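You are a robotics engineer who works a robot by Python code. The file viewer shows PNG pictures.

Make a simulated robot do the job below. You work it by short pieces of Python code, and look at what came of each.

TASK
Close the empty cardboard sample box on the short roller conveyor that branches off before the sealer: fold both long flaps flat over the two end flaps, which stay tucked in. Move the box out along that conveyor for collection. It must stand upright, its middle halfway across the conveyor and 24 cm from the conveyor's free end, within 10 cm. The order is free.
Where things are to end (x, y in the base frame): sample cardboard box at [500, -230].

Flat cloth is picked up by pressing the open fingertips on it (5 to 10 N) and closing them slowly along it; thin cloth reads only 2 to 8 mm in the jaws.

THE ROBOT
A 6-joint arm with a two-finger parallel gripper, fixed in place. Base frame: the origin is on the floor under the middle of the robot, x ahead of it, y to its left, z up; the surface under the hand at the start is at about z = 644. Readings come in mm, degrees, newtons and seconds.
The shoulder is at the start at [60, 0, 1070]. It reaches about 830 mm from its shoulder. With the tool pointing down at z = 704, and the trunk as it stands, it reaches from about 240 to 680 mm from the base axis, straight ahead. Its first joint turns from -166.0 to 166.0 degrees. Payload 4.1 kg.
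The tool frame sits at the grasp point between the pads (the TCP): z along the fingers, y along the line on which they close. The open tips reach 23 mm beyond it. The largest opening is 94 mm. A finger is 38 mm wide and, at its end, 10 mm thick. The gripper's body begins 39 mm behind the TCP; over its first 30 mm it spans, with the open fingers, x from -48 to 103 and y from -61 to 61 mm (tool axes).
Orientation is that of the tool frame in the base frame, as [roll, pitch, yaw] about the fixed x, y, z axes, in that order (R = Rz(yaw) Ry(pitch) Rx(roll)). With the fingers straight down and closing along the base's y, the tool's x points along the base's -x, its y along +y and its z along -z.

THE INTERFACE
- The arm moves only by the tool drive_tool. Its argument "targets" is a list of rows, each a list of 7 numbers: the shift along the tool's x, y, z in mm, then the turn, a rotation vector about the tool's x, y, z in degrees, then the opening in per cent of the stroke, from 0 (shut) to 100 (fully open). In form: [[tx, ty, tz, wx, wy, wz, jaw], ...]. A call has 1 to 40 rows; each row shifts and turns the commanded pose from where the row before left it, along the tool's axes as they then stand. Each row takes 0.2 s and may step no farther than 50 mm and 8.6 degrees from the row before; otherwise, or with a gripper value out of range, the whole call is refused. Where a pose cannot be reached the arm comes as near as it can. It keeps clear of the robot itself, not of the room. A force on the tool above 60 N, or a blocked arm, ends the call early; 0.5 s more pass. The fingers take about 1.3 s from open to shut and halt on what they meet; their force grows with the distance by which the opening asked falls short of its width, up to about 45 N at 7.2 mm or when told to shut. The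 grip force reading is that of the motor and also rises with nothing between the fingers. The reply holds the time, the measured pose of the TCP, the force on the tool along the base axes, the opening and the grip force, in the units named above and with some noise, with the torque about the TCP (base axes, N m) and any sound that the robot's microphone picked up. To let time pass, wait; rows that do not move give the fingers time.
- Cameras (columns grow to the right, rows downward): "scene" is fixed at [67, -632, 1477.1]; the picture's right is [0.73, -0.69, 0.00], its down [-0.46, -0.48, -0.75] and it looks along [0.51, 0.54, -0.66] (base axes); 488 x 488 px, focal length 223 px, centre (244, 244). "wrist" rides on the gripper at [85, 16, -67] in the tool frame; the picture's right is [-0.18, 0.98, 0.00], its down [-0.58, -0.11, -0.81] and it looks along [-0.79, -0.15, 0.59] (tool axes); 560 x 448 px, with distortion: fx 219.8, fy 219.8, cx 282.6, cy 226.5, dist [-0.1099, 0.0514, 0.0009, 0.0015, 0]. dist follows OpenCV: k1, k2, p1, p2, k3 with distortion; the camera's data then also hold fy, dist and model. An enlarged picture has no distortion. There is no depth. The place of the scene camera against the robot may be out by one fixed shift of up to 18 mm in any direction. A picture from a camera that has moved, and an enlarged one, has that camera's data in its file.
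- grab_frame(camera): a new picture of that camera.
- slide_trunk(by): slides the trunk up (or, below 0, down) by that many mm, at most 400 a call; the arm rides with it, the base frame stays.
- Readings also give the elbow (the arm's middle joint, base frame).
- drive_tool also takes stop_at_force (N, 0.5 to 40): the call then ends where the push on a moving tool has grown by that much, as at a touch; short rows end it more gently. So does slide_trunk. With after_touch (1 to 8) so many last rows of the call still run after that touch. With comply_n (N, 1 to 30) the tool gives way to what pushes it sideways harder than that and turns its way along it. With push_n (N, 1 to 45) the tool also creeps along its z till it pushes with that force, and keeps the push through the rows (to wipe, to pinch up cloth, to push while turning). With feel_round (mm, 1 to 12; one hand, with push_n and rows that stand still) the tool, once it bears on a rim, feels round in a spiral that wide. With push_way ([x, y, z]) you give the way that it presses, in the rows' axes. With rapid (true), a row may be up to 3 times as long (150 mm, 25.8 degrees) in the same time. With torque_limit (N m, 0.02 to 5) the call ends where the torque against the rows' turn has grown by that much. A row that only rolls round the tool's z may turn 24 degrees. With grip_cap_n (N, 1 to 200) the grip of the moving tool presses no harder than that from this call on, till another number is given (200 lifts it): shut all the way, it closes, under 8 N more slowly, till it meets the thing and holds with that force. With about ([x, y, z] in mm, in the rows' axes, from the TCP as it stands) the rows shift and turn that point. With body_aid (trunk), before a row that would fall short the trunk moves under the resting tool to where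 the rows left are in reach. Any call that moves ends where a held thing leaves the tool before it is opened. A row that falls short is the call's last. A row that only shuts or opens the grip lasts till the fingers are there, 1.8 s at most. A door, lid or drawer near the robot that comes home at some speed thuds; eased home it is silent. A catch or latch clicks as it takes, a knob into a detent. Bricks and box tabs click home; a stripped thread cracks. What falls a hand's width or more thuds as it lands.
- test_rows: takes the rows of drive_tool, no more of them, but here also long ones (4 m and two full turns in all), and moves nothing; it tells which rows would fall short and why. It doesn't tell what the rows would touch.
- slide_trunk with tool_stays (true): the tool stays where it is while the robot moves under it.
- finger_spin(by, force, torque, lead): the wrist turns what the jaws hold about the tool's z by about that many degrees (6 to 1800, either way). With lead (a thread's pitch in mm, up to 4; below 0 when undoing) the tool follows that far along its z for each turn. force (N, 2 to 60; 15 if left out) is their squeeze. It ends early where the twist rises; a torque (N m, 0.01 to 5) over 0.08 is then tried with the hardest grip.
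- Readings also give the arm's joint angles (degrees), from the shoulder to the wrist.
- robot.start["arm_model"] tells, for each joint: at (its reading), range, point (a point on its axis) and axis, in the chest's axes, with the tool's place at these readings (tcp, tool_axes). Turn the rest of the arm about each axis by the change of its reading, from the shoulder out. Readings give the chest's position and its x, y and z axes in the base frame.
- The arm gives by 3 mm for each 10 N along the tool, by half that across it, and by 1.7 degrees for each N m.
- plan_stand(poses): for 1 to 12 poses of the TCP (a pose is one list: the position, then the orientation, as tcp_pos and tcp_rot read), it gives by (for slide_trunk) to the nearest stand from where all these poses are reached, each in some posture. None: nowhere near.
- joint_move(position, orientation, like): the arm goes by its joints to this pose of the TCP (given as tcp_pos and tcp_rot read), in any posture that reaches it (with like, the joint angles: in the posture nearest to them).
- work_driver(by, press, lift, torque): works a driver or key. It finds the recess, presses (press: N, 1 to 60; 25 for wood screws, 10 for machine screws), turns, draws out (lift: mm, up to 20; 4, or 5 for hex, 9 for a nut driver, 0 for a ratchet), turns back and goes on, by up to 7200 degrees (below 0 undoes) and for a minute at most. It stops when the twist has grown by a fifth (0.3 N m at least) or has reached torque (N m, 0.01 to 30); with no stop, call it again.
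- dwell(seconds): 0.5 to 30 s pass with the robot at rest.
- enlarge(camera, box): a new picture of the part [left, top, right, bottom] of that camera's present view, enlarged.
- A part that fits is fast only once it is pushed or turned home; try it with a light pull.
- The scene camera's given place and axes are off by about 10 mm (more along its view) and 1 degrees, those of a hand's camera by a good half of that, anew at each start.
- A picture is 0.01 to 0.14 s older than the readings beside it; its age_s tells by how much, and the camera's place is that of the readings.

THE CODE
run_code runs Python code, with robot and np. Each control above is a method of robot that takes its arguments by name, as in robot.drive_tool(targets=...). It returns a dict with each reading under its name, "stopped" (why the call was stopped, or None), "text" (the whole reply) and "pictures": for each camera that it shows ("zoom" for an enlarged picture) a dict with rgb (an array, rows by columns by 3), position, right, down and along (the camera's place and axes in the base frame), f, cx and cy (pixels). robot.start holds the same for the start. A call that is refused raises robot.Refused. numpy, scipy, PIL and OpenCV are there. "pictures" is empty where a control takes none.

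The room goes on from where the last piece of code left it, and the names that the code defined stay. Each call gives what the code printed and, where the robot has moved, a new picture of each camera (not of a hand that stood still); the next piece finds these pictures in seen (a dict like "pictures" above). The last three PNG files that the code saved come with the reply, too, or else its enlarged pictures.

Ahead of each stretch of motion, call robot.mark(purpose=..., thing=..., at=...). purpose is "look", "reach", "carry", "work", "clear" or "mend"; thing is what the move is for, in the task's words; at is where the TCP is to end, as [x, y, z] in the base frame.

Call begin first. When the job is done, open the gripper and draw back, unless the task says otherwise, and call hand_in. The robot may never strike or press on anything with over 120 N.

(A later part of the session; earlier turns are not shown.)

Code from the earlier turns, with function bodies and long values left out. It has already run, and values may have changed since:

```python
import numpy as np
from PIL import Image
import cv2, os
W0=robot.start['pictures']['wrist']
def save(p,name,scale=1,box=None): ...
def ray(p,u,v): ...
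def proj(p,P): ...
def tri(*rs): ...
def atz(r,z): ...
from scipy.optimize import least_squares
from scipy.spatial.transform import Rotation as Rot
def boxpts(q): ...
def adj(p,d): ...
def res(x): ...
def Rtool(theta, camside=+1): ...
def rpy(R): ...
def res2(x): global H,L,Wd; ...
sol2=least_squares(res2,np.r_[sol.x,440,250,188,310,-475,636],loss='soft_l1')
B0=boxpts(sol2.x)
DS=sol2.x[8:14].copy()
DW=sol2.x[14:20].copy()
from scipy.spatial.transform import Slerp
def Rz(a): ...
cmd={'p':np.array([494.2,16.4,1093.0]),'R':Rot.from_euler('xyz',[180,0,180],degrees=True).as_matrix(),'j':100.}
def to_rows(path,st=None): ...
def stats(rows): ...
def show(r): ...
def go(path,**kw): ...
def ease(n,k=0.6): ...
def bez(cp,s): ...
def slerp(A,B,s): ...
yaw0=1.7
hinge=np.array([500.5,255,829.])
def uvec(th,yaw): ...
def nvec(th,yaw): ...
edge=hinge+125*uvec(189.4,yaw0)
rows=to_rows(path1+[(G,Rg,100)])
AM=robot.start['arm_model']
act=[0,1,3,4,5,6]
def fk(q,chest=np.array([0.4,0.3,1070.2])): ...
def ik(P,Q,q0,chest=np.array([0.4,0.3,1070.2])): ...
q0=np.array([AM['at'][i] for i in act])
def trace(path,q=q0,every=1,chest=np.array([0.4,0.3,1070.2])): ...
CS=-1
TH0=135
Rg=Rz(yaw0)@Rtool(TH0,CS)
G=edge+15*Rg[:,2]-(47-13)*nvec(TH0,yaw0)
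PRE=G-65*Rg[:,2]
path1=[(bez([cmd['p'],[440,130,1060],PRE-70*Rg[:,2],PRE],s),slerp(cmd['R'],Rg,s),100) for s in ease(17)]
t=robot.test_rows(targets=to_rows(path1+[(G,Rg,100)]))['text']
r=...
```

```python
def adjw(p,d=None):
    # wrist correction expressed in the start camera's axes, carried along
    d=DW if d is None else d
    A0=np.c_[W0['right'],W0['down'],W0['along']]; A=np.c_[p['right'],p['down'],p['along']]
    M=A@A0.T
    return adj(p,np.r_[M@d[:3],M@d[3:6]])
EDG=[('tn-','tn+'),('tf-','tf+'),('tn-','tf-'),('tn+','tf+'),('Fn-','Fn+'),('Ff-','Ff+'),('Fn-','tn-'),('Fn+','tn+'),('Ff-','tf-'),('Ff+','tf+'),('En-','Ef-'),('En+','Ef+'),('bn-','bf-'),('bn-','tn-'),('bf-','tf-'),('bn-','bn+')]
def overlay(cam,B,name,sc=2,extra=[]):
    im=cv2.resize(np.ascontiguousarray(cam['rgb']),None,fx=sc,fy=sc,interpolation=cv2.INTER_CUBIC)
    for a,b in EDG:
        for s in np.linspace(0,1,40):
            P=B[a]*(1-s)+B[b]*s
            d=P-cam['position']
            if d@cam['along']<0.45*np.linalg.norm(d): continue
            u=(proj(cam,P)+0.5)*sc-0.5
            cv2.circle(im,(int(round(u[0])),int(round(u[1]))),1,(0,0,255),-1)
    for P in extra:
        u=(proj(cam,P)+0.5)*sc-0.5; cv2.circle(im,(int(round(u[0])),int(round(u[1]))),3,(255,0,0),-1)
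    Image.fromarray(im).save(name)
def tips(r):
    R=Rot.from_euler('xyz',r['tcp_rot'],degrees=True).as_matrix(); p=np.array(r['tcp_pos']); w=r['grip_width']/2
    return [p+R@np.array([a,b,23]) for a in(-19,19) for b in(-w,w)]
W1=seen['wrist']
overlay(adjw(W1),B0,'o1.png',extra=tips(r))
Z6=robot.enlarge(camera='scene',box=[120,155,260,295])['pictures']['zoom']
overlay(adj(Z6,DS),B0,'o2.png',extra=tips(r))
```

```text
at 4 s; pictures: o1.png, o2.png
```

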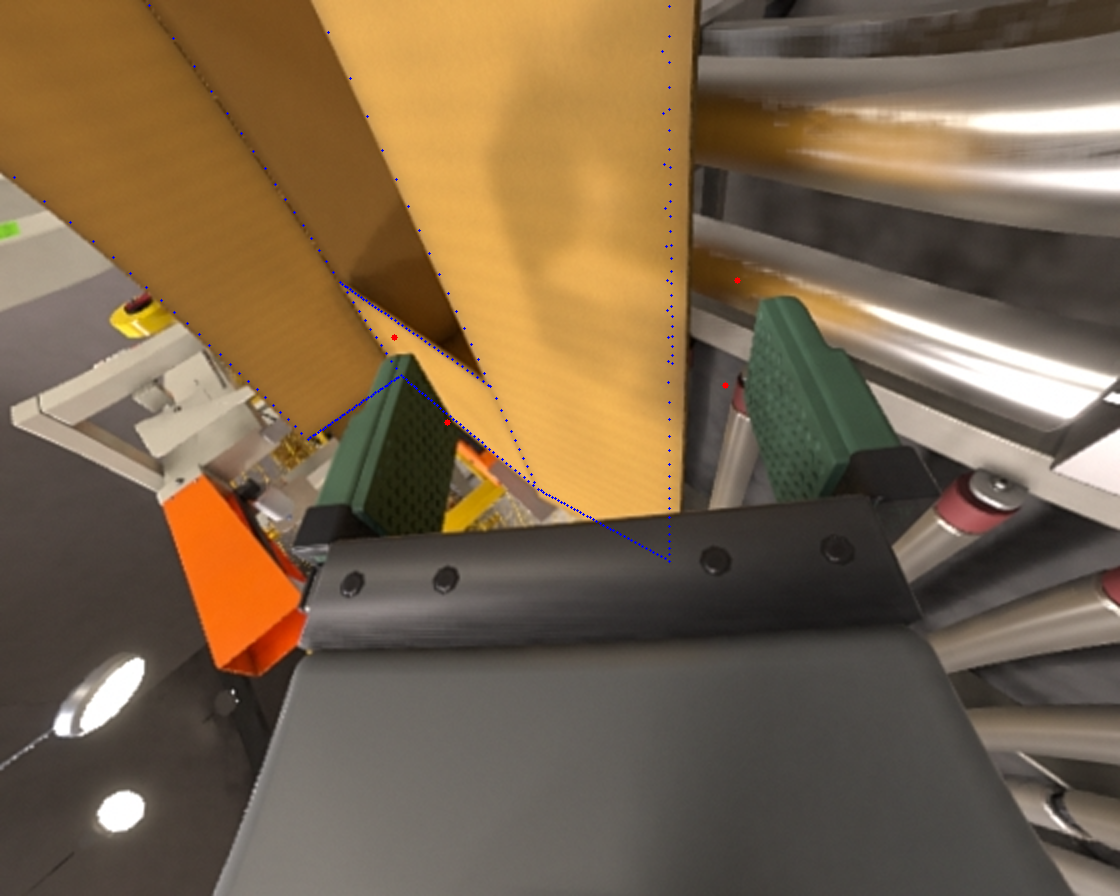

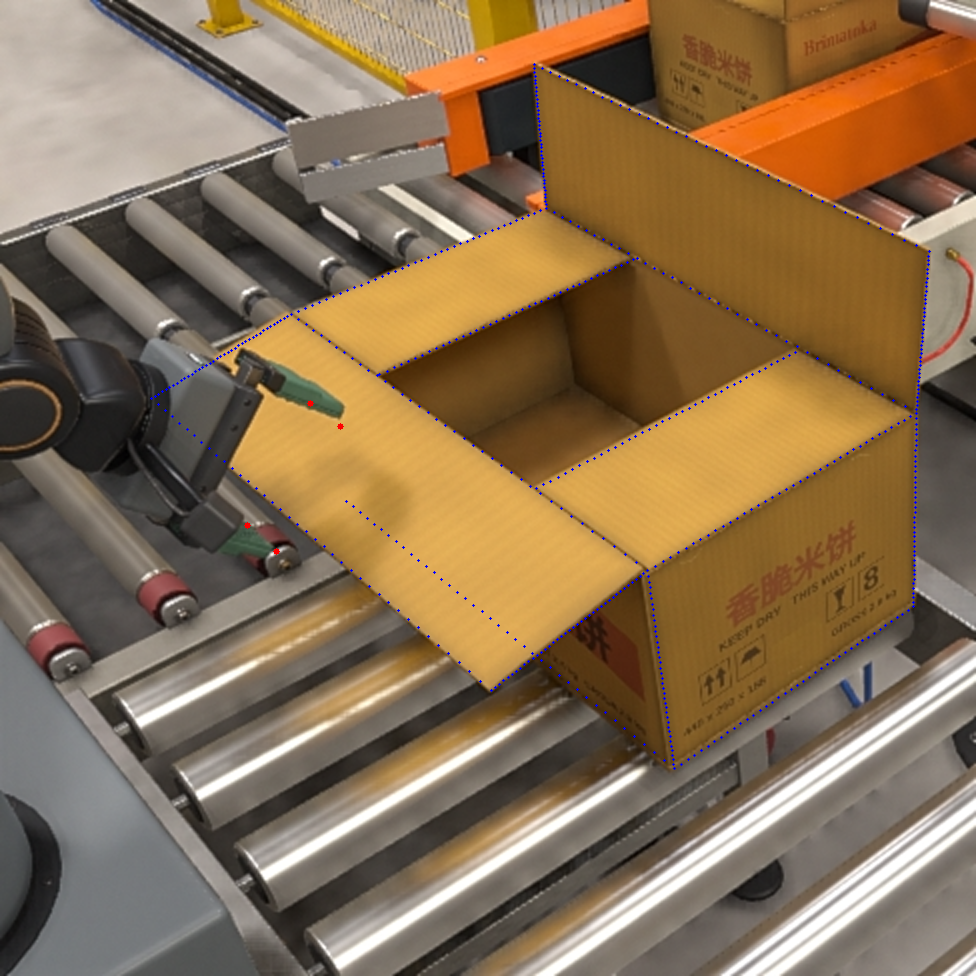

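```python
r1=r
def lineres(cam,A,B,u):
    o,d=ray(cam,*u); n=np.cross(A-o,B-o); n/=np.linalg.norm(n); return float(n@d)*cam['f']
lines1=[(('Fn-','Fn+'),[(697,20),(692,200),(686,400),(681,505)]),(('tn-','tn+'),[(312,2),(400,188),(478,372)]),(('tf-','tf+'),[(147,2),(225,110),(338,280)]),(('Ff-','Ff+'),[(2,166),(150,295),(303,440)])]
R1=Rot.from_euler('xyz',r1['tcp_rot'],degrees=True).as_matrix(); p1=np.array(r1['tcp_pos'])
wf=[([18,47,22],(763,299)),([-18,47,22],(745,400)),([18,-47,22],(413,354)),([-18,-47,22],(460,432))]
def res3(x):
    r=list(res2(x)); P=boxpts(x[:8]); w=adjw(W1,x[14:20])
    for (a,b),us in lines1:
        for u in us: r.append(lineres(w,P[a],P[b],np.array(u)/2-0.25)/1.5)
    for t,u in wf: r+=list((proj(w,p1+R1@np.array(t))-np.array(u)/2)/2)
    r+=list((proj(w,P['Ff+'])-np.array([305,441])/2)/1.5)
    r+=list((proj(adj(Z6,x[8:14]),P['Ff+'])-np.array([534,64])/2)/1.5)
    return np.array(r)
sol3=least_squares(res3,sol2.x,loss='soft_l1'); print(sol3.x); print(res3(sol3.x))
B0=boxpts(sol3.x); DS=sol3.x[8:14].copy(); DW=sol3.x[14:20].copy()
print('hinge',(B0['tn-']+B0['tn+'])/2,'edge',(B0['Fn-']+B0['Fn+'])/2)
print('edge in tool',R1.T@((B0['Fn-']+B0['Fn+'])/2-p1))
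overlay(adjw(W1),B0,'o1.png',extra=tips(r1))
```

```text
[ 620.9  252.7    1.7  189.9   94.4   -0.6    0.7  645.1   27.2   10.2
   -8.8   -0.1    0.7    0.3   -5.4   -4.4    3.4    0.    -0.4   -0.4
  445.1  245.8  186.3  301.1 -472.3  638.5]
[ 0.4  0.2  0.5  0.1 -0.3 -0.1  0.1 -0.1  0.1  0.1 -0.5 -0.1 -0.3  1.2
  0.8  0.1 -0.   0.7 -0.3 -0.3  1.3 -0.5 -0.9  0.1 -0.4 -0.5 -0.3  1.3
  0.3  1.2  2.5 -0.1  0.7  0.4 -1.4  1.6 -0.4 -2.3  2.3  0.9 -0.7 -0.1
  0.7  0.3 -1.4 -1.1  0.9  0.1 -0.7 -0.6  0.4  0.6 -0.4 -1.8 -0.3  1.
  0.  -0.5  0.2 -0.2 -0.1 -0.1  0.5 -0.1  0.5  1.3 -1.1 -0.4  0.  -0.3
 -0.3 -0.2  1.3  0.9  2.5 -0.5 -0.5 -0.1 -1.6 -0.3  0.5 -0.4  0.1 -0.3
 -0.9 -0.2  0.1 -0.1  0.2  0.2 -0.3 -0.3 -0.3]
hinge [498.1 249.1 831.3] edge [375.  245.5 809.9]
edge in tool [ 5.2 33.1 45.5]
at 4 s; pictures: o1.png
```

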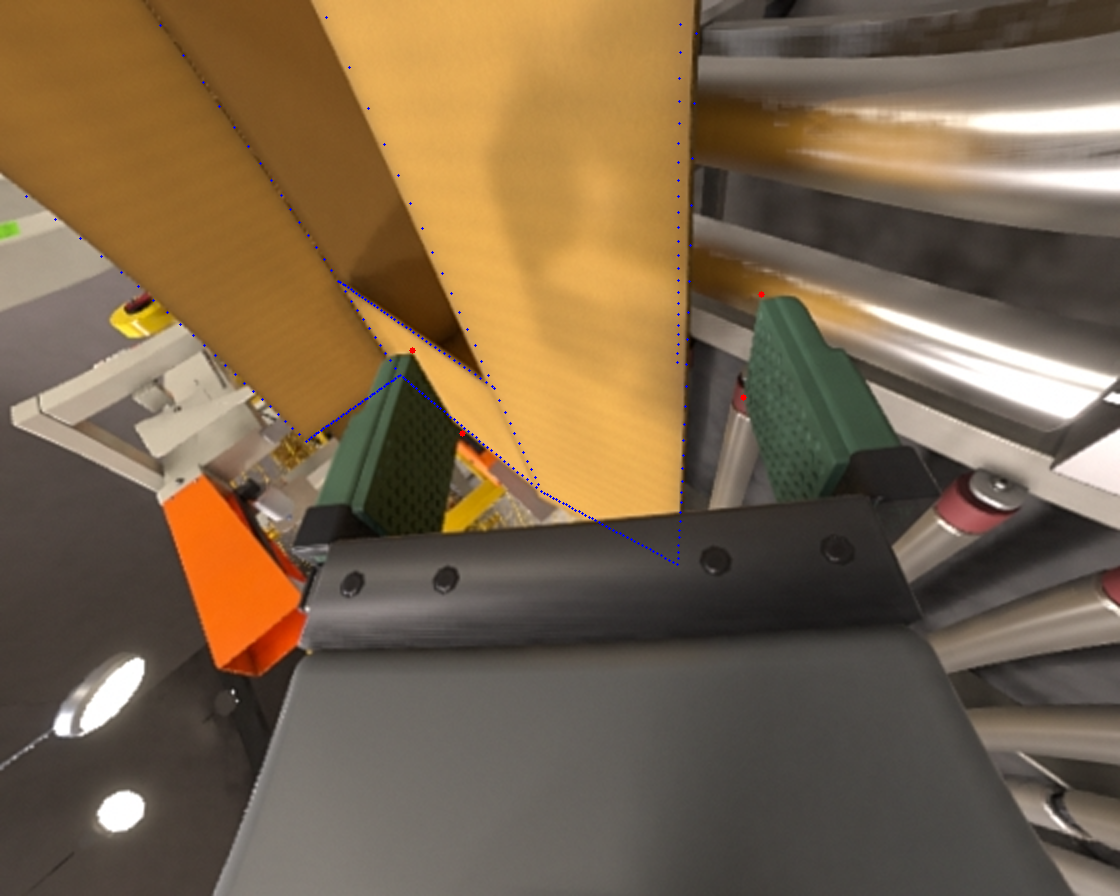

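```python
hinge=np.array([498.1,250.,831.])
def flap_pose(thf,th,w,d,gap=0,h=None,yaw=None):
    h=hinge if h is None else h; yaw=yaw0 if yaw is None else yaw
    R=Rz(yaw)@Rtool(th,CS)
    e=h+125*uvec(thf,yaw)
    return e-d*R[:,2]-(w/2-2-gap)*nvec(th,yaw),R
pin=[]
for d,gap in((38,11),(24,11),(9,11),(-4,9),(-12,4)):
    P,R=flap_pose(190,135,94,d,gap); pin.append((P,R,100))
lift=[]
for s in ease(14,0.5):
    thf=190+(110-190)*s; th=135+(110-135)*s; w=94+(4-94)*s; d=-13-6*s
    P,R=flap_pose(thf,th,w,d); lift.append((P,R,max(0,w/94*100-4.3*s)))
lift+= [(lift[-1][0],lift[-1][1],0)]*2
for P,R,j in pin+lift: print(P,round(j))
print(robot.test_rows(targets=to_rows(pin+lift))['text'])
robot.mark(purpose='reach',thing='near long flap of the sample box',at=[float(a) for a in pin[-1][0]])
r=go(pin)
```

```text
[372.2 246.3 860.2] 100
[382.1 246.6 850.3] 100
[392.7 246.9 839.7] 100
[403.3 247.2 831.9] 100
[412.5 247.5 829.8] 100
[414.2 247.5 836.9] 96
[412.4 247.5 843.5] 90
[410.9 247.4 851.6] 84
[410.4 247.4 860.9] 76
[411.2 247.4 871.1] 68
[413.5 247.5 881.7] 59
[417.5 247.6 892.1] 50
[422.9 247.8 901.7] 41
[429.5 248.  910.1] 32
[436.8 248.2 917.1] 24
[444.2 248.4 922.4] 16
[451.  248.6 926.3] 10
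[457.1 248.8 928.9] 4
[461.9 248.9 930.6] 0
[461.9 248.9 930.6] 0
[461.9 248.9 930.6] 0
every row is in reach
rows (5, np.float64(15.0), np.float64(0.0))
t: 5.3
tcp_pos: [412.8, 246.1, 828.5]
tcp_rot: [-134.8, 0.0, -88.2]
ft_force: [0.0, 0.0, 0.0]
wrist_torque: [0.02, -0.01, 0.01]
grip_width: 93.9
grasp_force: 0.1
joint angles: [-46.9, 41.9, 0.0, 127.6, -126.1, 38.5, 78.2]
elbow: [222.5, 172.9, 1277.5]
joints allow a turn about the tool's z of: [90.0, -250.0]
trunk travel left (down, up): [-500.0, 90.0]
chest position: [0.4, 0.4, 1070.2]
chest axes: [[1.0, 0.0, -0.0001], [0.0, 1.0, -0.0002], [0.0001, 0.0002, 1.0]]
cmd [412.5 247.5 829.8] [-135.     0.   -88.3]
at 5 s; pictures: scene, wrist
```

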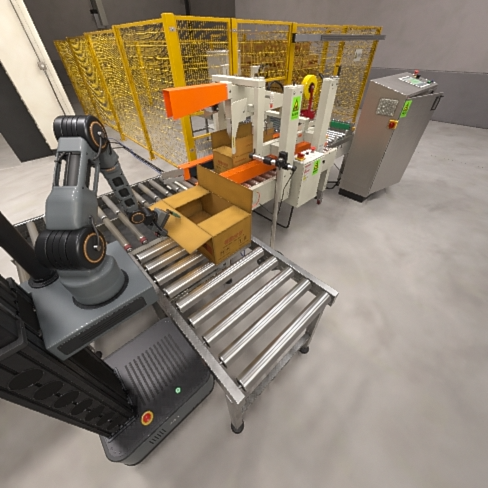

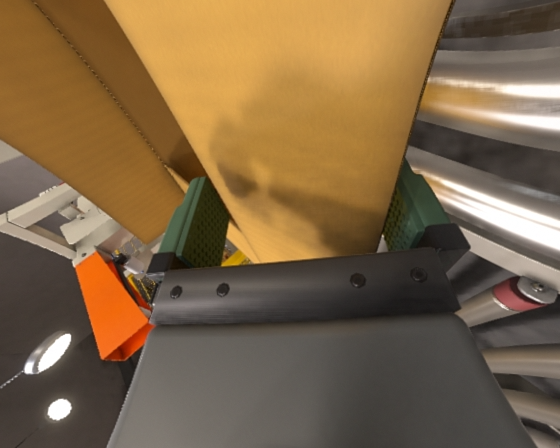

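```python
robot.mark(purpose='work',thing='near long flap of the sample box',at=[float(a) for a in lift[-1][0]])
r=go(lift,grip_cap_n=30)
Z7=robot.enlarge(camera='scene',box=[120,155,260,295])['pictures']['zoom']
q=sol3.x[:8].copy(); q[3]=110
overlay(adj(Z7,DS),boxpts(q),'o2.png',extra=tips(r))
```

```text
rows (16, np.float64(11.1), np.float64(2.3))
t: 8.8
tcp_pos: [462.3, 249.3, 930.6]
tcp_rot: [-159.8, 0.2, -88.3]
ft_force: [2.3, 0.0, 1.8]
mean force: [0.58, -0.07, 0.76]
wrist_torque: [-0.06, -0.25, 0.05]
grip_width: 2.8
grasp_force: 26.7
joint angles: [-35.8, 27.4, 0.0, 112.2, -26.3, 25.8, -33.5]
elbow: [200.2, 104.0, 1330.0]
joints allow a turn about the tool's z of: [200.0, -140.0]
trunk travel left (down, up): [-500.0, 90.0]
chest position: [0.5, 0.2, 1070.3]
chest axes: [[1.0, -0.0001, 0.0], [0.0001, 1.0, 0.0], [0.0, 0.0, 1.0]]
cmd [461.9 248.9 930.6] [-160.     0.   -88.3]
at 9 s; pictures: scene, wrist, o2.png
```

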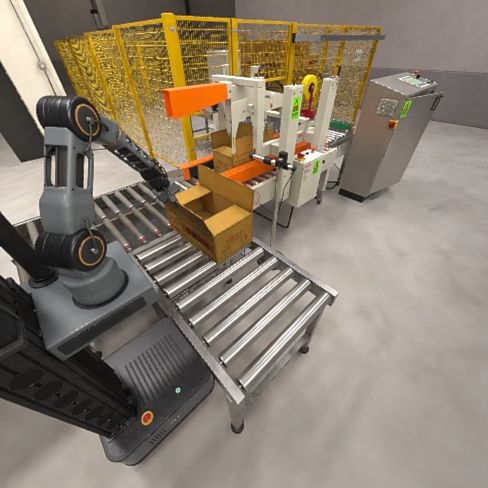

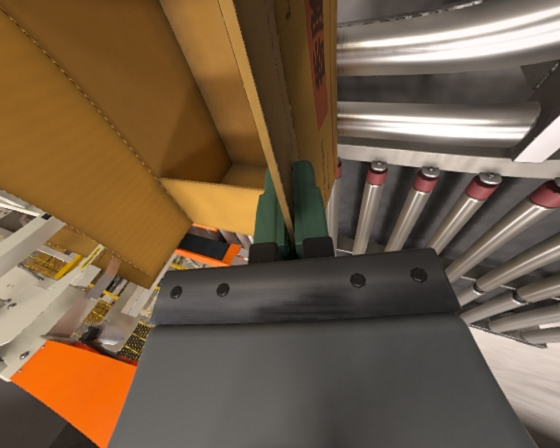

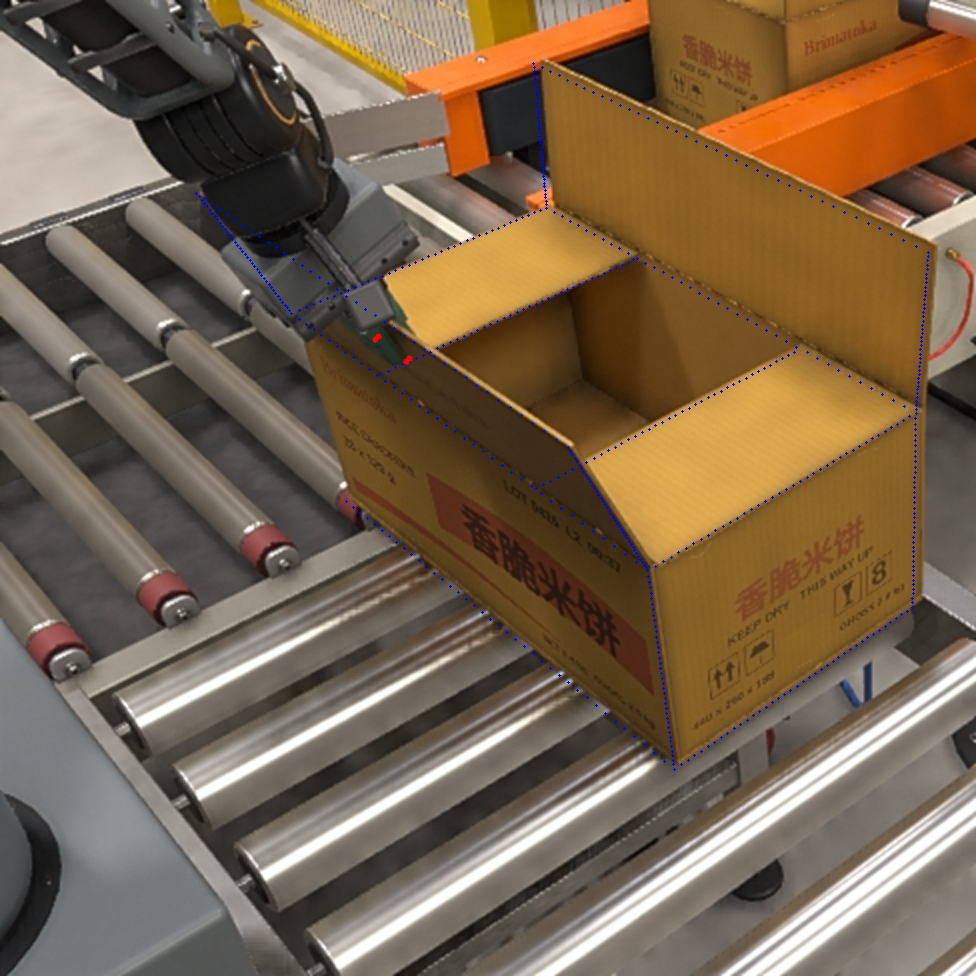

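```python
h0=hinge.copy(); h1=np.array([371.,-230.,832.])
drag=[]
for s in ease(22,0.85):
    h=h0+(h1-h0)*s; h[2]=831+1.0*min(1,s*5); th=110-20*s; yw=yaw0*(1-s)
    drag.append((h+106*uvec(th,yw),Rz(yw)@Rtool(th,CS),0))
drag+=[drag[-1]]*2
t=robot.test_rows(targets=to_rows(drag))['text']; print(t)
if 'every row' in t:
    robot.mark(purpose='carry',thing='sample cardboard box',at=[float(a) for a in drag[-1][0]])
    r=go(drag)
    Z8=robot.enlarge(camera='scene',box=[160,205,340,385])['pictures']['zoom']
    q=sol3.x[:8].copy(); q[:4]=[500,-230,0,90]
    overlay(adj(Z8,DS),boxpts(q),'o2.png',extra=tips(r))
```

```text
every row is in reach
rows (24, np.float64(32.8), np.float64(1.4))
t: 13.7
tcp_pos: [370.9, -229.8, 937.8]
tcp_rot: [-179.8, 0.3, -89.9]
ft_force: [0.2, 0.2, 0.8]
mean force: [1.12, -0.03, 0.45]
wrist_torque: [0.18, -0.08, -0.03]
grip_width: 2.8
grasp_force: 27.5
joint angles: [36.6, 20.3, 0.0, 119.8, 0.6, 39.8, -127.2]
elbow: [173.5, -85.0, 1349.3]
joints allow a turn about the tool's z of: [300.0, -40.0]
trunk travel left (down, up): [-500.0, 90.0]
chest position: [0.4, 0.2, 1070.2]
chest axes: [[1.0, 0.0, 0.0], [0.0, 1.0, 0.0], [0.0, 0.0, 1.0]]
cmd [ 371. -230.  938.] [180.   0. -90.]
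at 14 s; pictures: scene, wrist, o2.png
```

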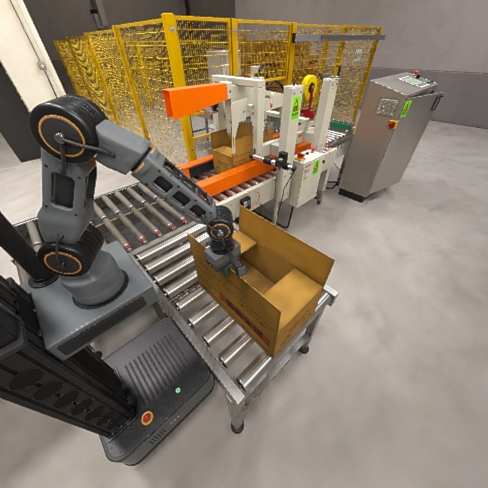

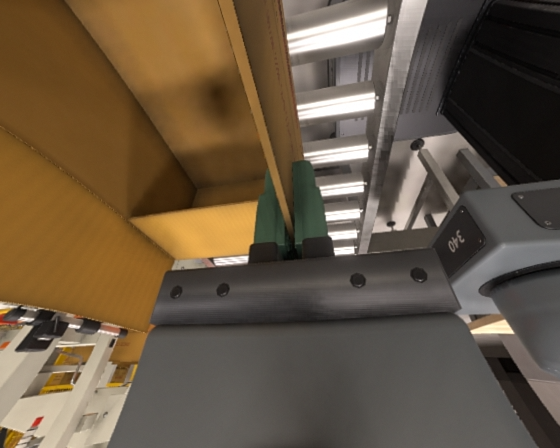

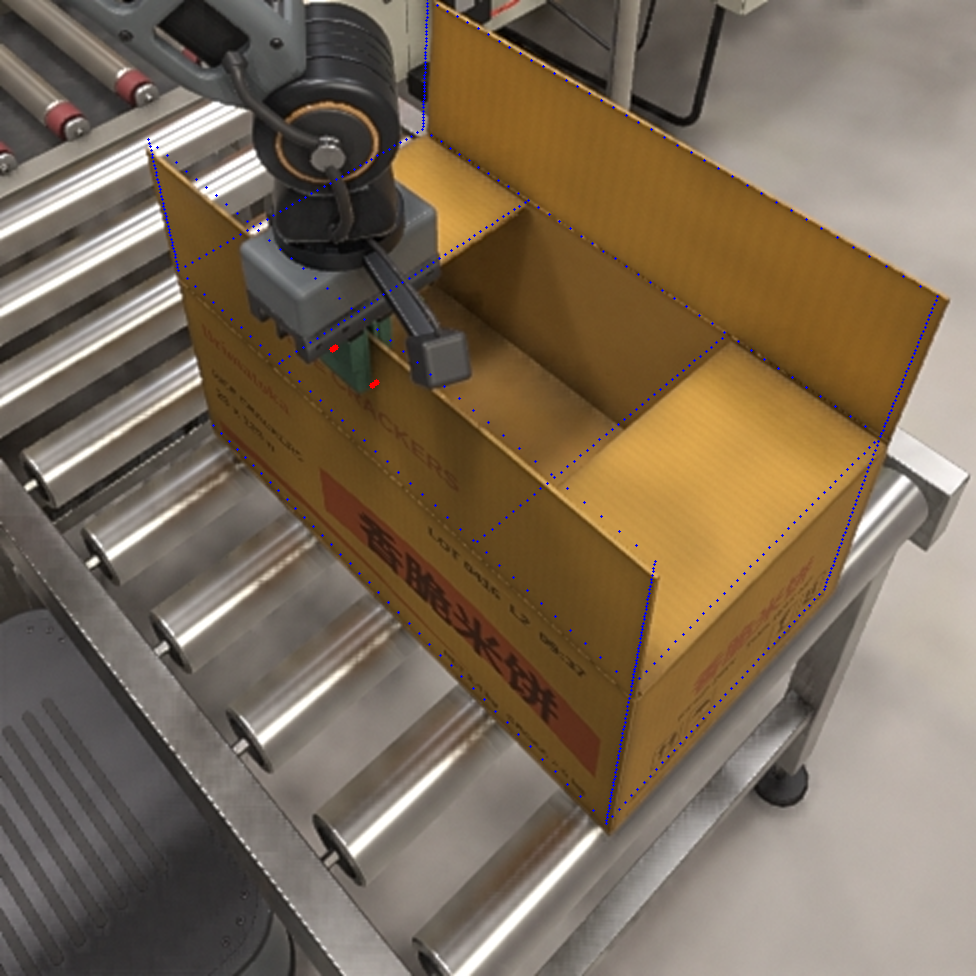

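```python
Rv=Rtool(90,CS); JW=60; wj=0.94*JW
hn=np.array([375.,-230.,831.])
def push_pose(th,h,sgn,r=88):
    t=np.radians(th)
    c=h+np.array([sgn*(r*np.cos(t)-2*np.sin(t)),0,r*np.sin(t)+3*np.cos(t)])
    return c+np.array([sgn*wj/2,0,23])
fold1=[(cmd['p'].copy(),Rv,JW),(cmd['p']+[8,0,1],Rv,JW),(cmd['p']+[22,0,2.5],Rv,JW)]
for th in(86,77,68,59,50,41,32,24,17,11,6,3): fold1.append((push_pose(th,hn,1),Rv,JW))
fold1+=[fold1[-1]]*2
for P,_,j in fold1: print(P)
robot.mark(purpose='work',thing='near long flap of the sample box',at=[float(a) for a in fold1[-1][0]])
r=go(fold1)
Z9=robot.enlarge(camera='scene',box=[160,205,340,385])['pictures']['zoom']
q=sol3.x[:8].copy(); q[:4]=[499,-234,0,0]
overlay(adj(Z9,DS),boxpts(q),'o2.png',extra=tips(r))
```

```text
[ 371. -230.  938.]
[ 379. -230.  939.]
[ 393.  -230.   940.5]
[ 407.3 -230.   942. ]
[ 421.  -230.   940.4]
[ 434.3 -230.   936.7]
[ 446.8 -230.   931. ]
[ 458.2 -230.   923.3]
[ 468.3 -230.   914. ]
[ 476.8 -230.   903.2]
[ 482.8 -230.   892.5]
[ 486.8 -230.   882.6]
[ 489.2 -230.   873.7]
[ 490.5 -230.   866.2]
[ 491.  -230.   861.6]
[ 491.  -230.   861.6]
[ 491.  -230.   861.6]
rows (17, np.float64(14.4), np.float64(0.0))
t: 18.1
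tcp_pos: [492.6, -230.7, 860.4]
tcp_rot: [-179.9, 0.2, -89.9]
ft_force: [0.0, 0.1, 1.1]
mean force: [0.17, -0.05, 0.92]
wrist_torque: [0.0, 0.03, -0.01]
grip_width: 56.5
grasp_force: 0.0
joint angles: [28.2, 43.9, 0.0, 95.4, 0.2, 40.8, -118.4]
elbow: [272.9, -113.9, 1269.0]
joints allow a turn about the tool's z of: [290.0, -50.0]
trunk travel left (down, up): [-500.0, 90.0]
chest position: [0.4, 0.2, 1070.3]
chest axes: [[1.0, 0.0, 0.0], [0.0, 1.0, 0.0], [0.0, 0.0, 1.0]]
heard: thud
cmd [ 491.  -230.   861.6] [180.   0. -90.]
at 18 s; pictures: scene, wrist, o2.png
```

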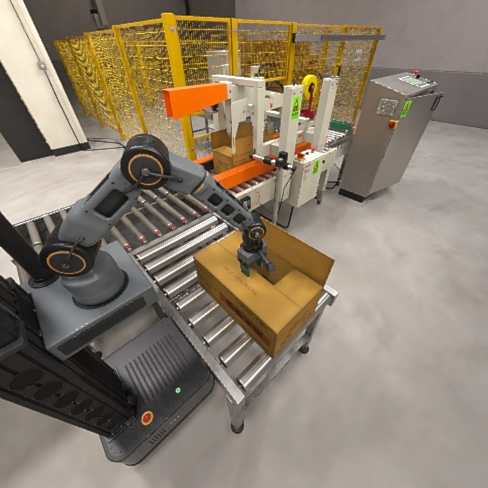

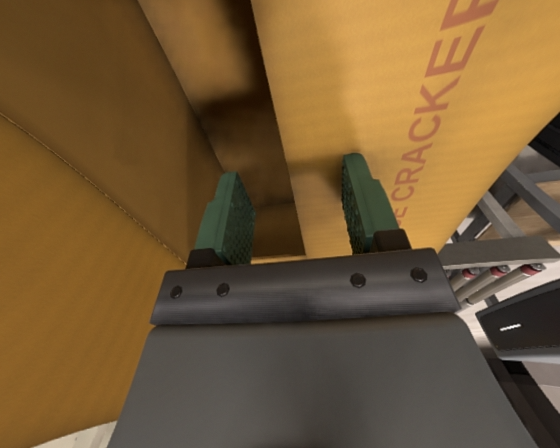

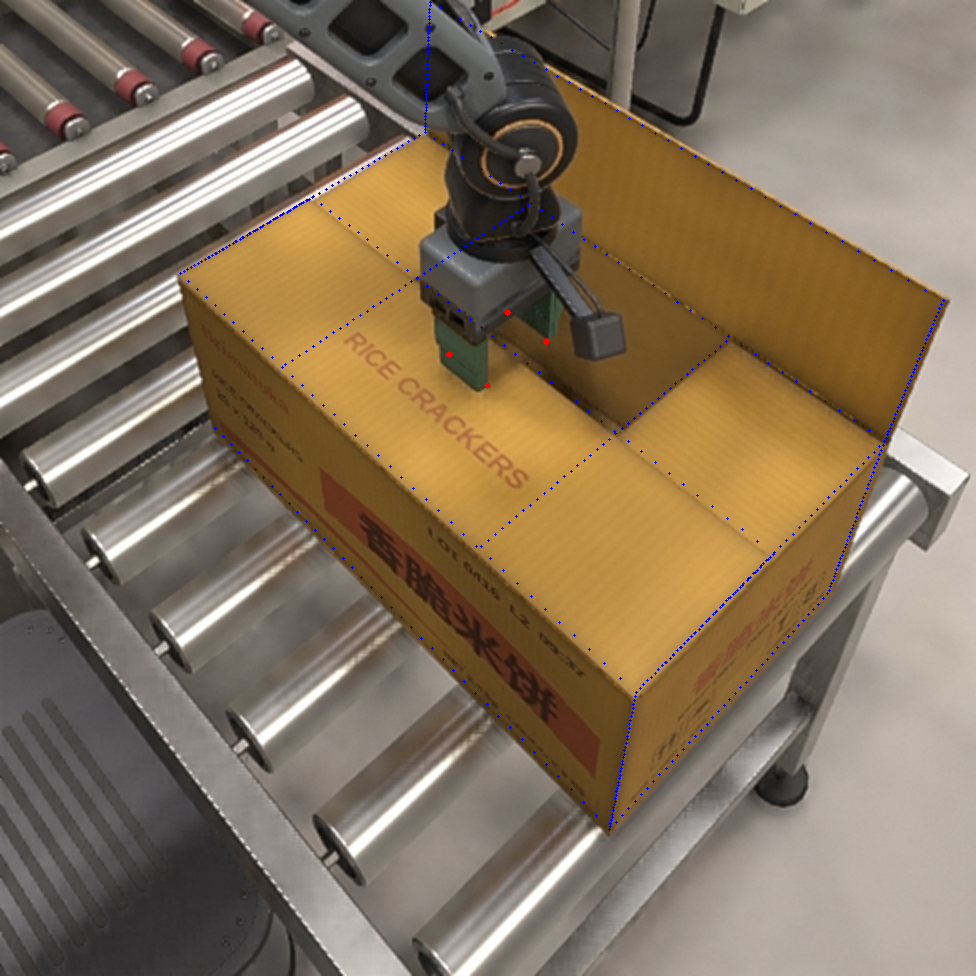

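```python
from scipy.interpolate import CubicSpline
def spline(wps,n,k=0.6):
    wps=np.array(wps,float); d=np.r_[0,np.cumsum(np.linalg.norm(np.diff(wps,axis=0),axis=1))]
    cs=CubicSpline(d/d[-1],wps,bc_type='natural'); return [cs(s) for s in ease(n,k)]
hf=np.array([623.,-230.,831.])
over=[(P,Rv,JW) for P in spline([cmd['p'],[497,-230,905],[525,-230,968],[575,-230,1000],[612,-230,990],[619,-230,965],[617,-230,944]],14)]
for P,_,j in over: print(P)
t=robot.test_rows(targets=to_rows(over))['text']; print(t)
if 'every row' in t:
    robot.mark(purpose='reach',thing='far long flap of the sample box',at=[float(a) for a in over[-1][0]])
    r=go(over)
    Z10=robot.enlarge(camera='scene',box=[160,205,340,385])['pictures']['zoom']
    overlay(adj(Z10,DS),boxpts(q),'o2.png',extra=tips(r))
```

```text
[ 491.9 -230.   870.8]
[ 493.4 -230.   883.8]
[ 496.  -230.   900.2]
[ 500.7 -230.   919.3]
[ 508.3 -230.   940.1]
[ 519.9 -230.   961. ]
[ 535.9 -230.   980.1]
[ 556.3 -230.   994.4]
[ 580.3 -230.  1000.5]
[ 603.2 -230.   996.7]
[ 616.  -230.   983.2]
[ 619.  -230.   966.3]
[ 618.3 -230.   953.1]
[ 617. -230.  944.]
every row is in reach
rows (14, np.float64(24.9), np.float64(0.0))
t: 21.3
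tcp_pos: [618.4, -229.3, 943.2]
tcp_rot: [180.0, 0.3, -89.9]
ft_force: [0.1, -0.2, 1.0]
wrist_torque: [-0.02, -0.04, 0.0]
grip_width: 56.5
grasp_force: 0.1
joint angles: [22.5, 55.8, 0.0, 56.8, 0.2, 67.6, -112.6]
elbow: [317.8, -106.7, 1214.0]
joints allow a turn about the tool's z of: [280.0, -60.0]
trunk travel left (down, up): [-500.0, 90.0]
chest position: [0.5, 0.2, 1070.2]
chest axes: [[1.0, 0.0, -0.0001], [0.0, 1.0, 0.0], [0.0001, 0.0, 1.0]]
cmd [ 617. -230.  944.] [180.   0. -90.]
at 21 s; pictures: scene, wrist, o2.png
```

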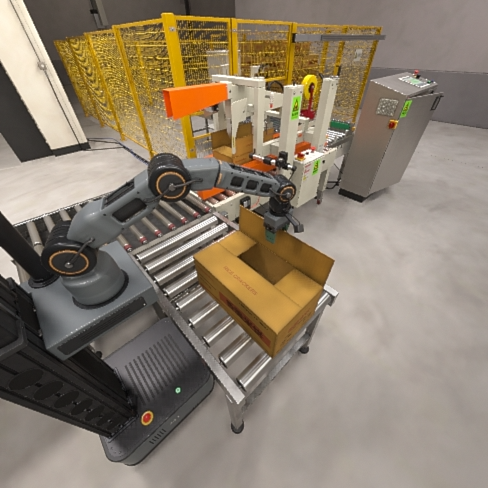

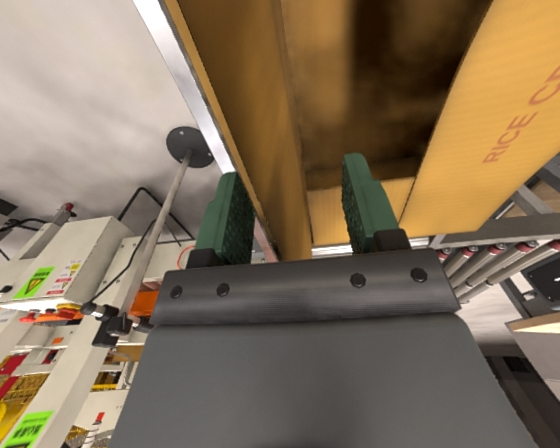

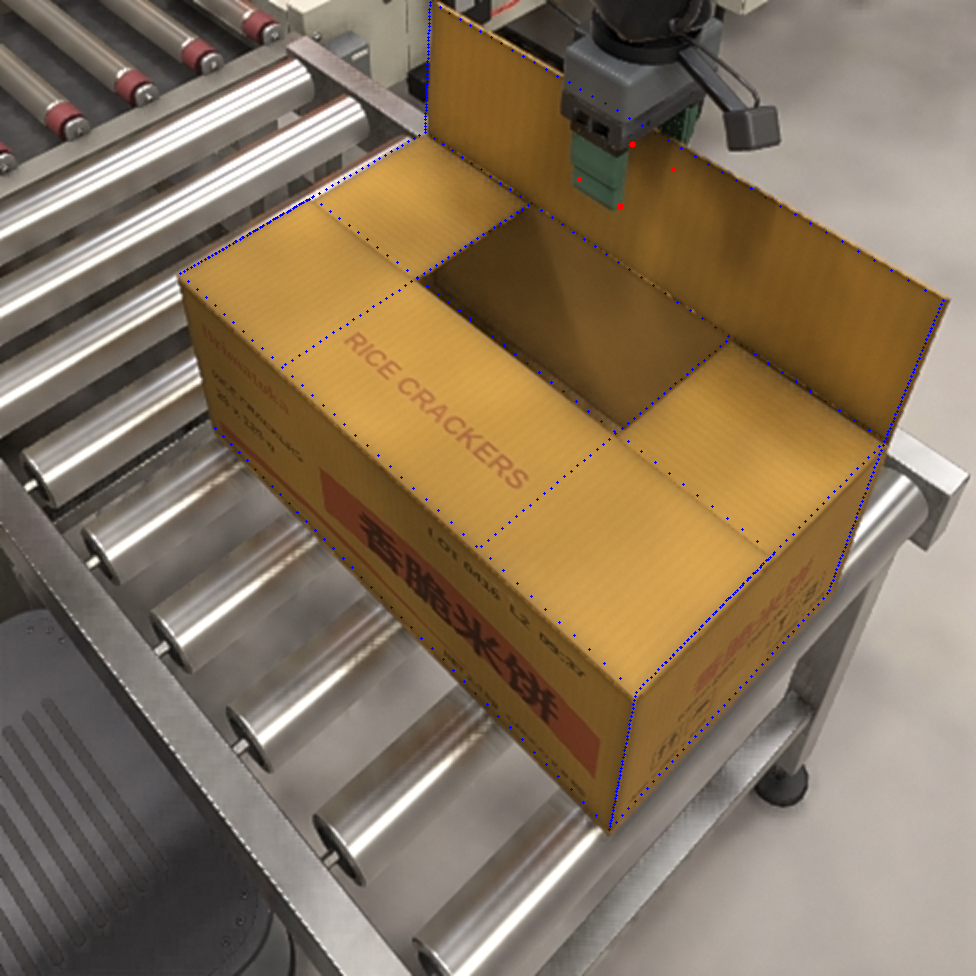

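```python
fold2=[(np.array([611,-230,943.5]),Rv,JW)]
for th in(94,87,79,71,63,55,47,39,32,26,21,16.5,12.5,9,6,4,2.5): fold2.append((push_pose(th,hf,-1,r=91),Rv,JW))
fold2+=[fold2[-1]]*2
print(fold2[1][0],fold2[-1][0])
robot.mark(purpose='work',thing='far long flap of the sample box',at=[float(a) for a in fold2[-1][0]])
r=go(fold2)
Z11=robot.enlarge(camera='scene',box=[180,220,330,370])['pictures']['zoom']
save(Z11,'z11.png',2)
ZW2=robot.enlarge(camera='wrist',box=[180,90,420,282])['pictures']['zoom']
save(ZW2,'zw2.png',2)
```

```text
[ 603.1 -230.   944.6] [ 504. -230.  861.]
rows (20, np.float64(12.7), np.float64(0.0))
t: 25.4
tcp_pos: [504.1, -230.7, 861.2]
tcp_rot: [-179.9, 0.1, -89.9]
ft_force: [-0.4, 0.8, 2.6]
mean force: [-0.88, 0.7, 2.47]
wrist_torque: [-0.02, 0.03, -0.01]
grip_width: 56.3
grasp_force: 0.1
joint angles: [27.5, 45.5, 0.0, 92.3, 0.2, 42.3, -117.7]
elbow: [281.1, -114.6, 1261.6]
joints allow a turn about the tool's z of: [290.0, -50.0]
trunk travel left (down, up): [-500.0, 90.0]
chest position: [0.3, 0.3, 1070.3]
chest axes: [[1.0, 0.0, 0.0001], [0.0, 1.0, -0.0001], [-0.0001, 0.0001, 1.0]]
heard: thud
cmd [ 504. -230.  861.] [180.   0. -90.]
at 25 s; pictures: scene, wrist, z11.png, zw2.png
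```

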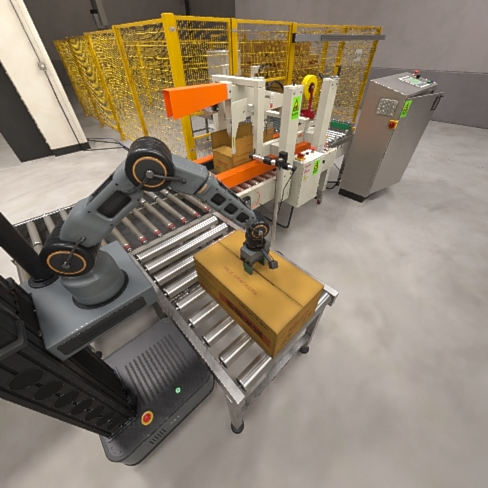

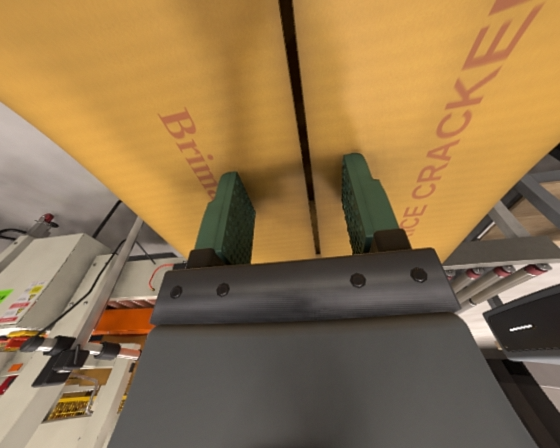

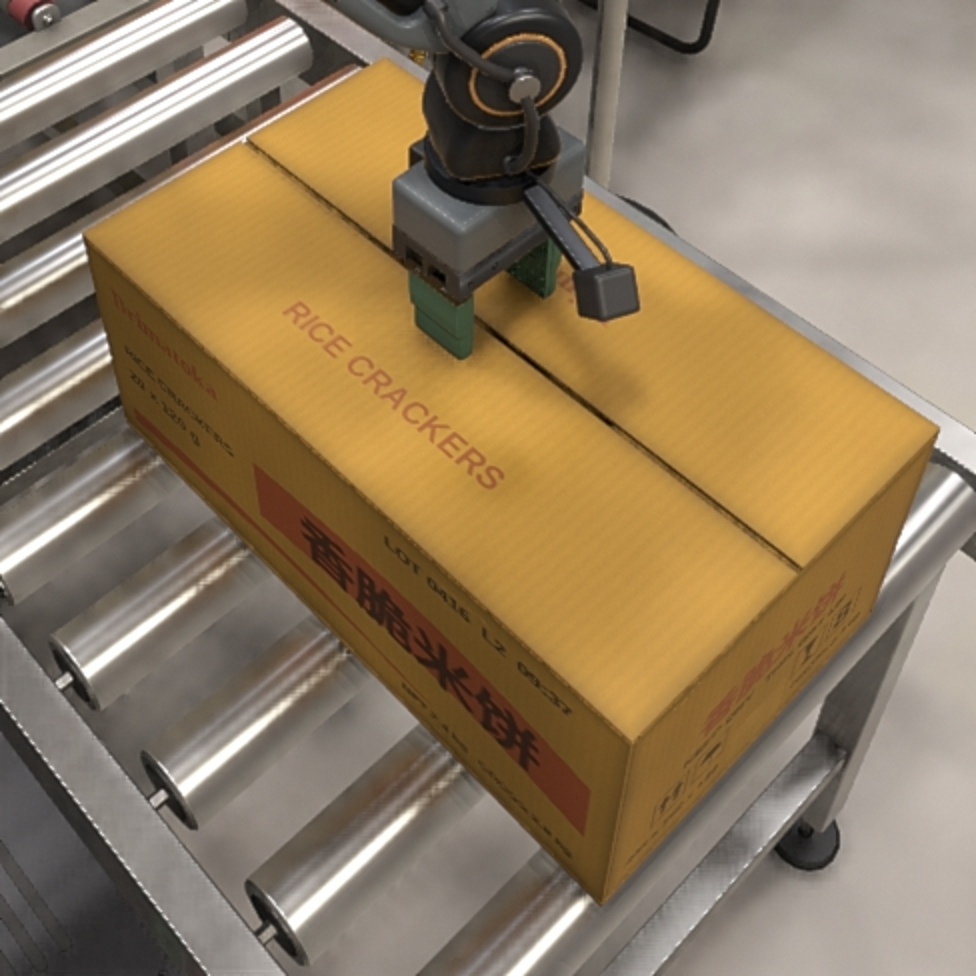

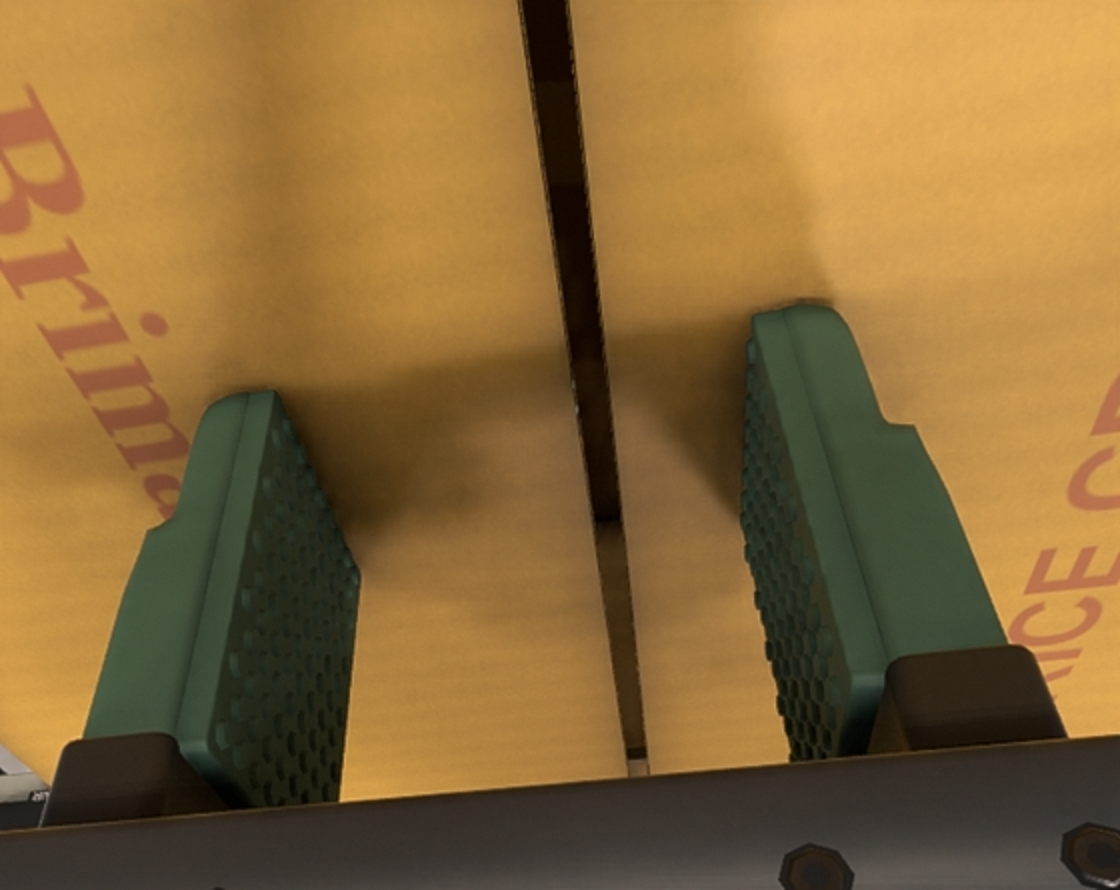

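```python
Z12=robot.enlarge(camera='scene',box=[255,280,335,360])['pictures']['zoom']; save(Z12,'z12.png',2)
Z13=robot.enlarge(camera='scene',box=[185,215,255,285])['pictures']['zoom']; save(Z13,'z13.png',2)
```

```text
at 25 s; pictures: z12.png, z13.png
```

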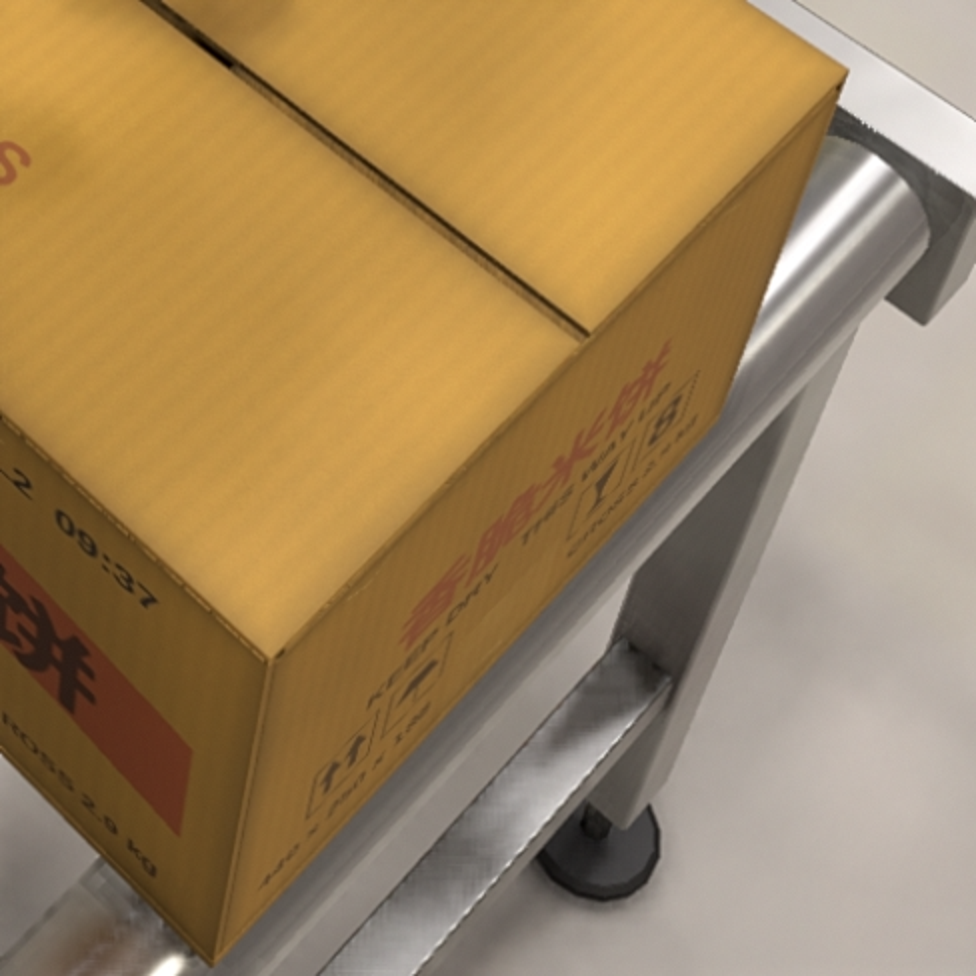

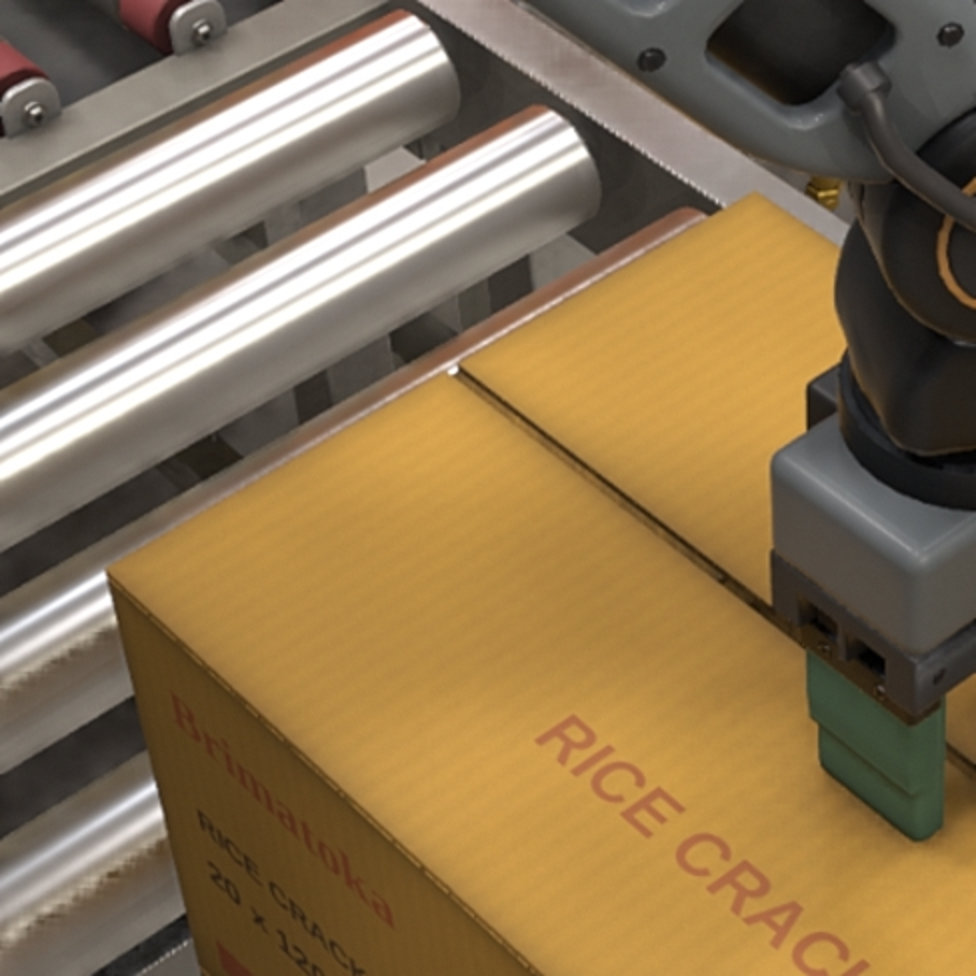

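```python
p0=cmd['p'].copy(); pe=np.array([485.,-215.,1020.])
up=[(bez([p0,p0+[0,0,80],pe],s),Rv,60+40*min(1,max(0,(s-0.08)/0.7))) for s in ease(8,0.7)]
robot.mark(purpose='clear',thing='sample cardboard box',at=[float(a) for a in pe])
r=go(up)
print(robot.dwell(seconds=2)['text'])
Z14=robot.enlarge(camera='scene',box=[180,215,345,380])['pictures']['zoom']; save(Z14,'z14.png',2)
q=sol3.x[:8].copy(); q[:5]=[500,-230,0,0,0]
overlay(adj(Z14,DS),boxpts(q),'o2.png')
```

```text
rows (8, np.float64(27.7), np.float64(0.0))
t: 27.5
tcp_pos: [485.5, -215.4, 1019.9]
tcp_rot: [-179.8, 0.0, -90.0]
ft_force: [0.2, 0.9, -0.1]
wrist_torque: [0.0, -0.02, 0.01]
grip_width: 93.8
grasp_force: 0.0
joint angles: [26.9, 25.6, 0.0, 95.0, 0.1, 59.2, -117.0]
elbow: [207.3, -74.2, 1335.0]
joints allow a turn about the tool's z of: [290.0, -50.0]
trunk travel left (down, up): [-500.0, 90.0]
chest position: [0.5, 0.2, 1070.2]
chest axes: [[1.0, 0.0, -0.0001], [0.0, 1.0, 0.0], [0.0001, 0.0, 1.0]]
cmd [ 485. -215. 1020.] [180.   0. -90.]
t: 29.5
tcp_pos: [485.4, -215.6, 1019.6]
tcp_rot: [-179.8, 0.0, -90.0]
ft_force: [-0.4, 0.5, 0.7]
mean force: [0.05, 0.02, -0.02]
wrist_torque: [-0.01, -0.01, -0.01]
grip_width: 93.8
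grasp_force: 0.1
joint angles: [26.9, 25.7, 0.0, 94.9, 0.1, 59.3, -117.0]
elbow: [208.6, -77.1, 1336.4]
trunk travel left (down, up): [-500.0, 90.0]
chest position: [0.4, 0.2, 1070.2]
chest axes: [[1.0, 0.0, 0.0], [0.0, 1.0, 0.0], [0.0, 0.0, 1.0]]
at 29 s; pictures: scene, wrist, z14.png, o2.png
```

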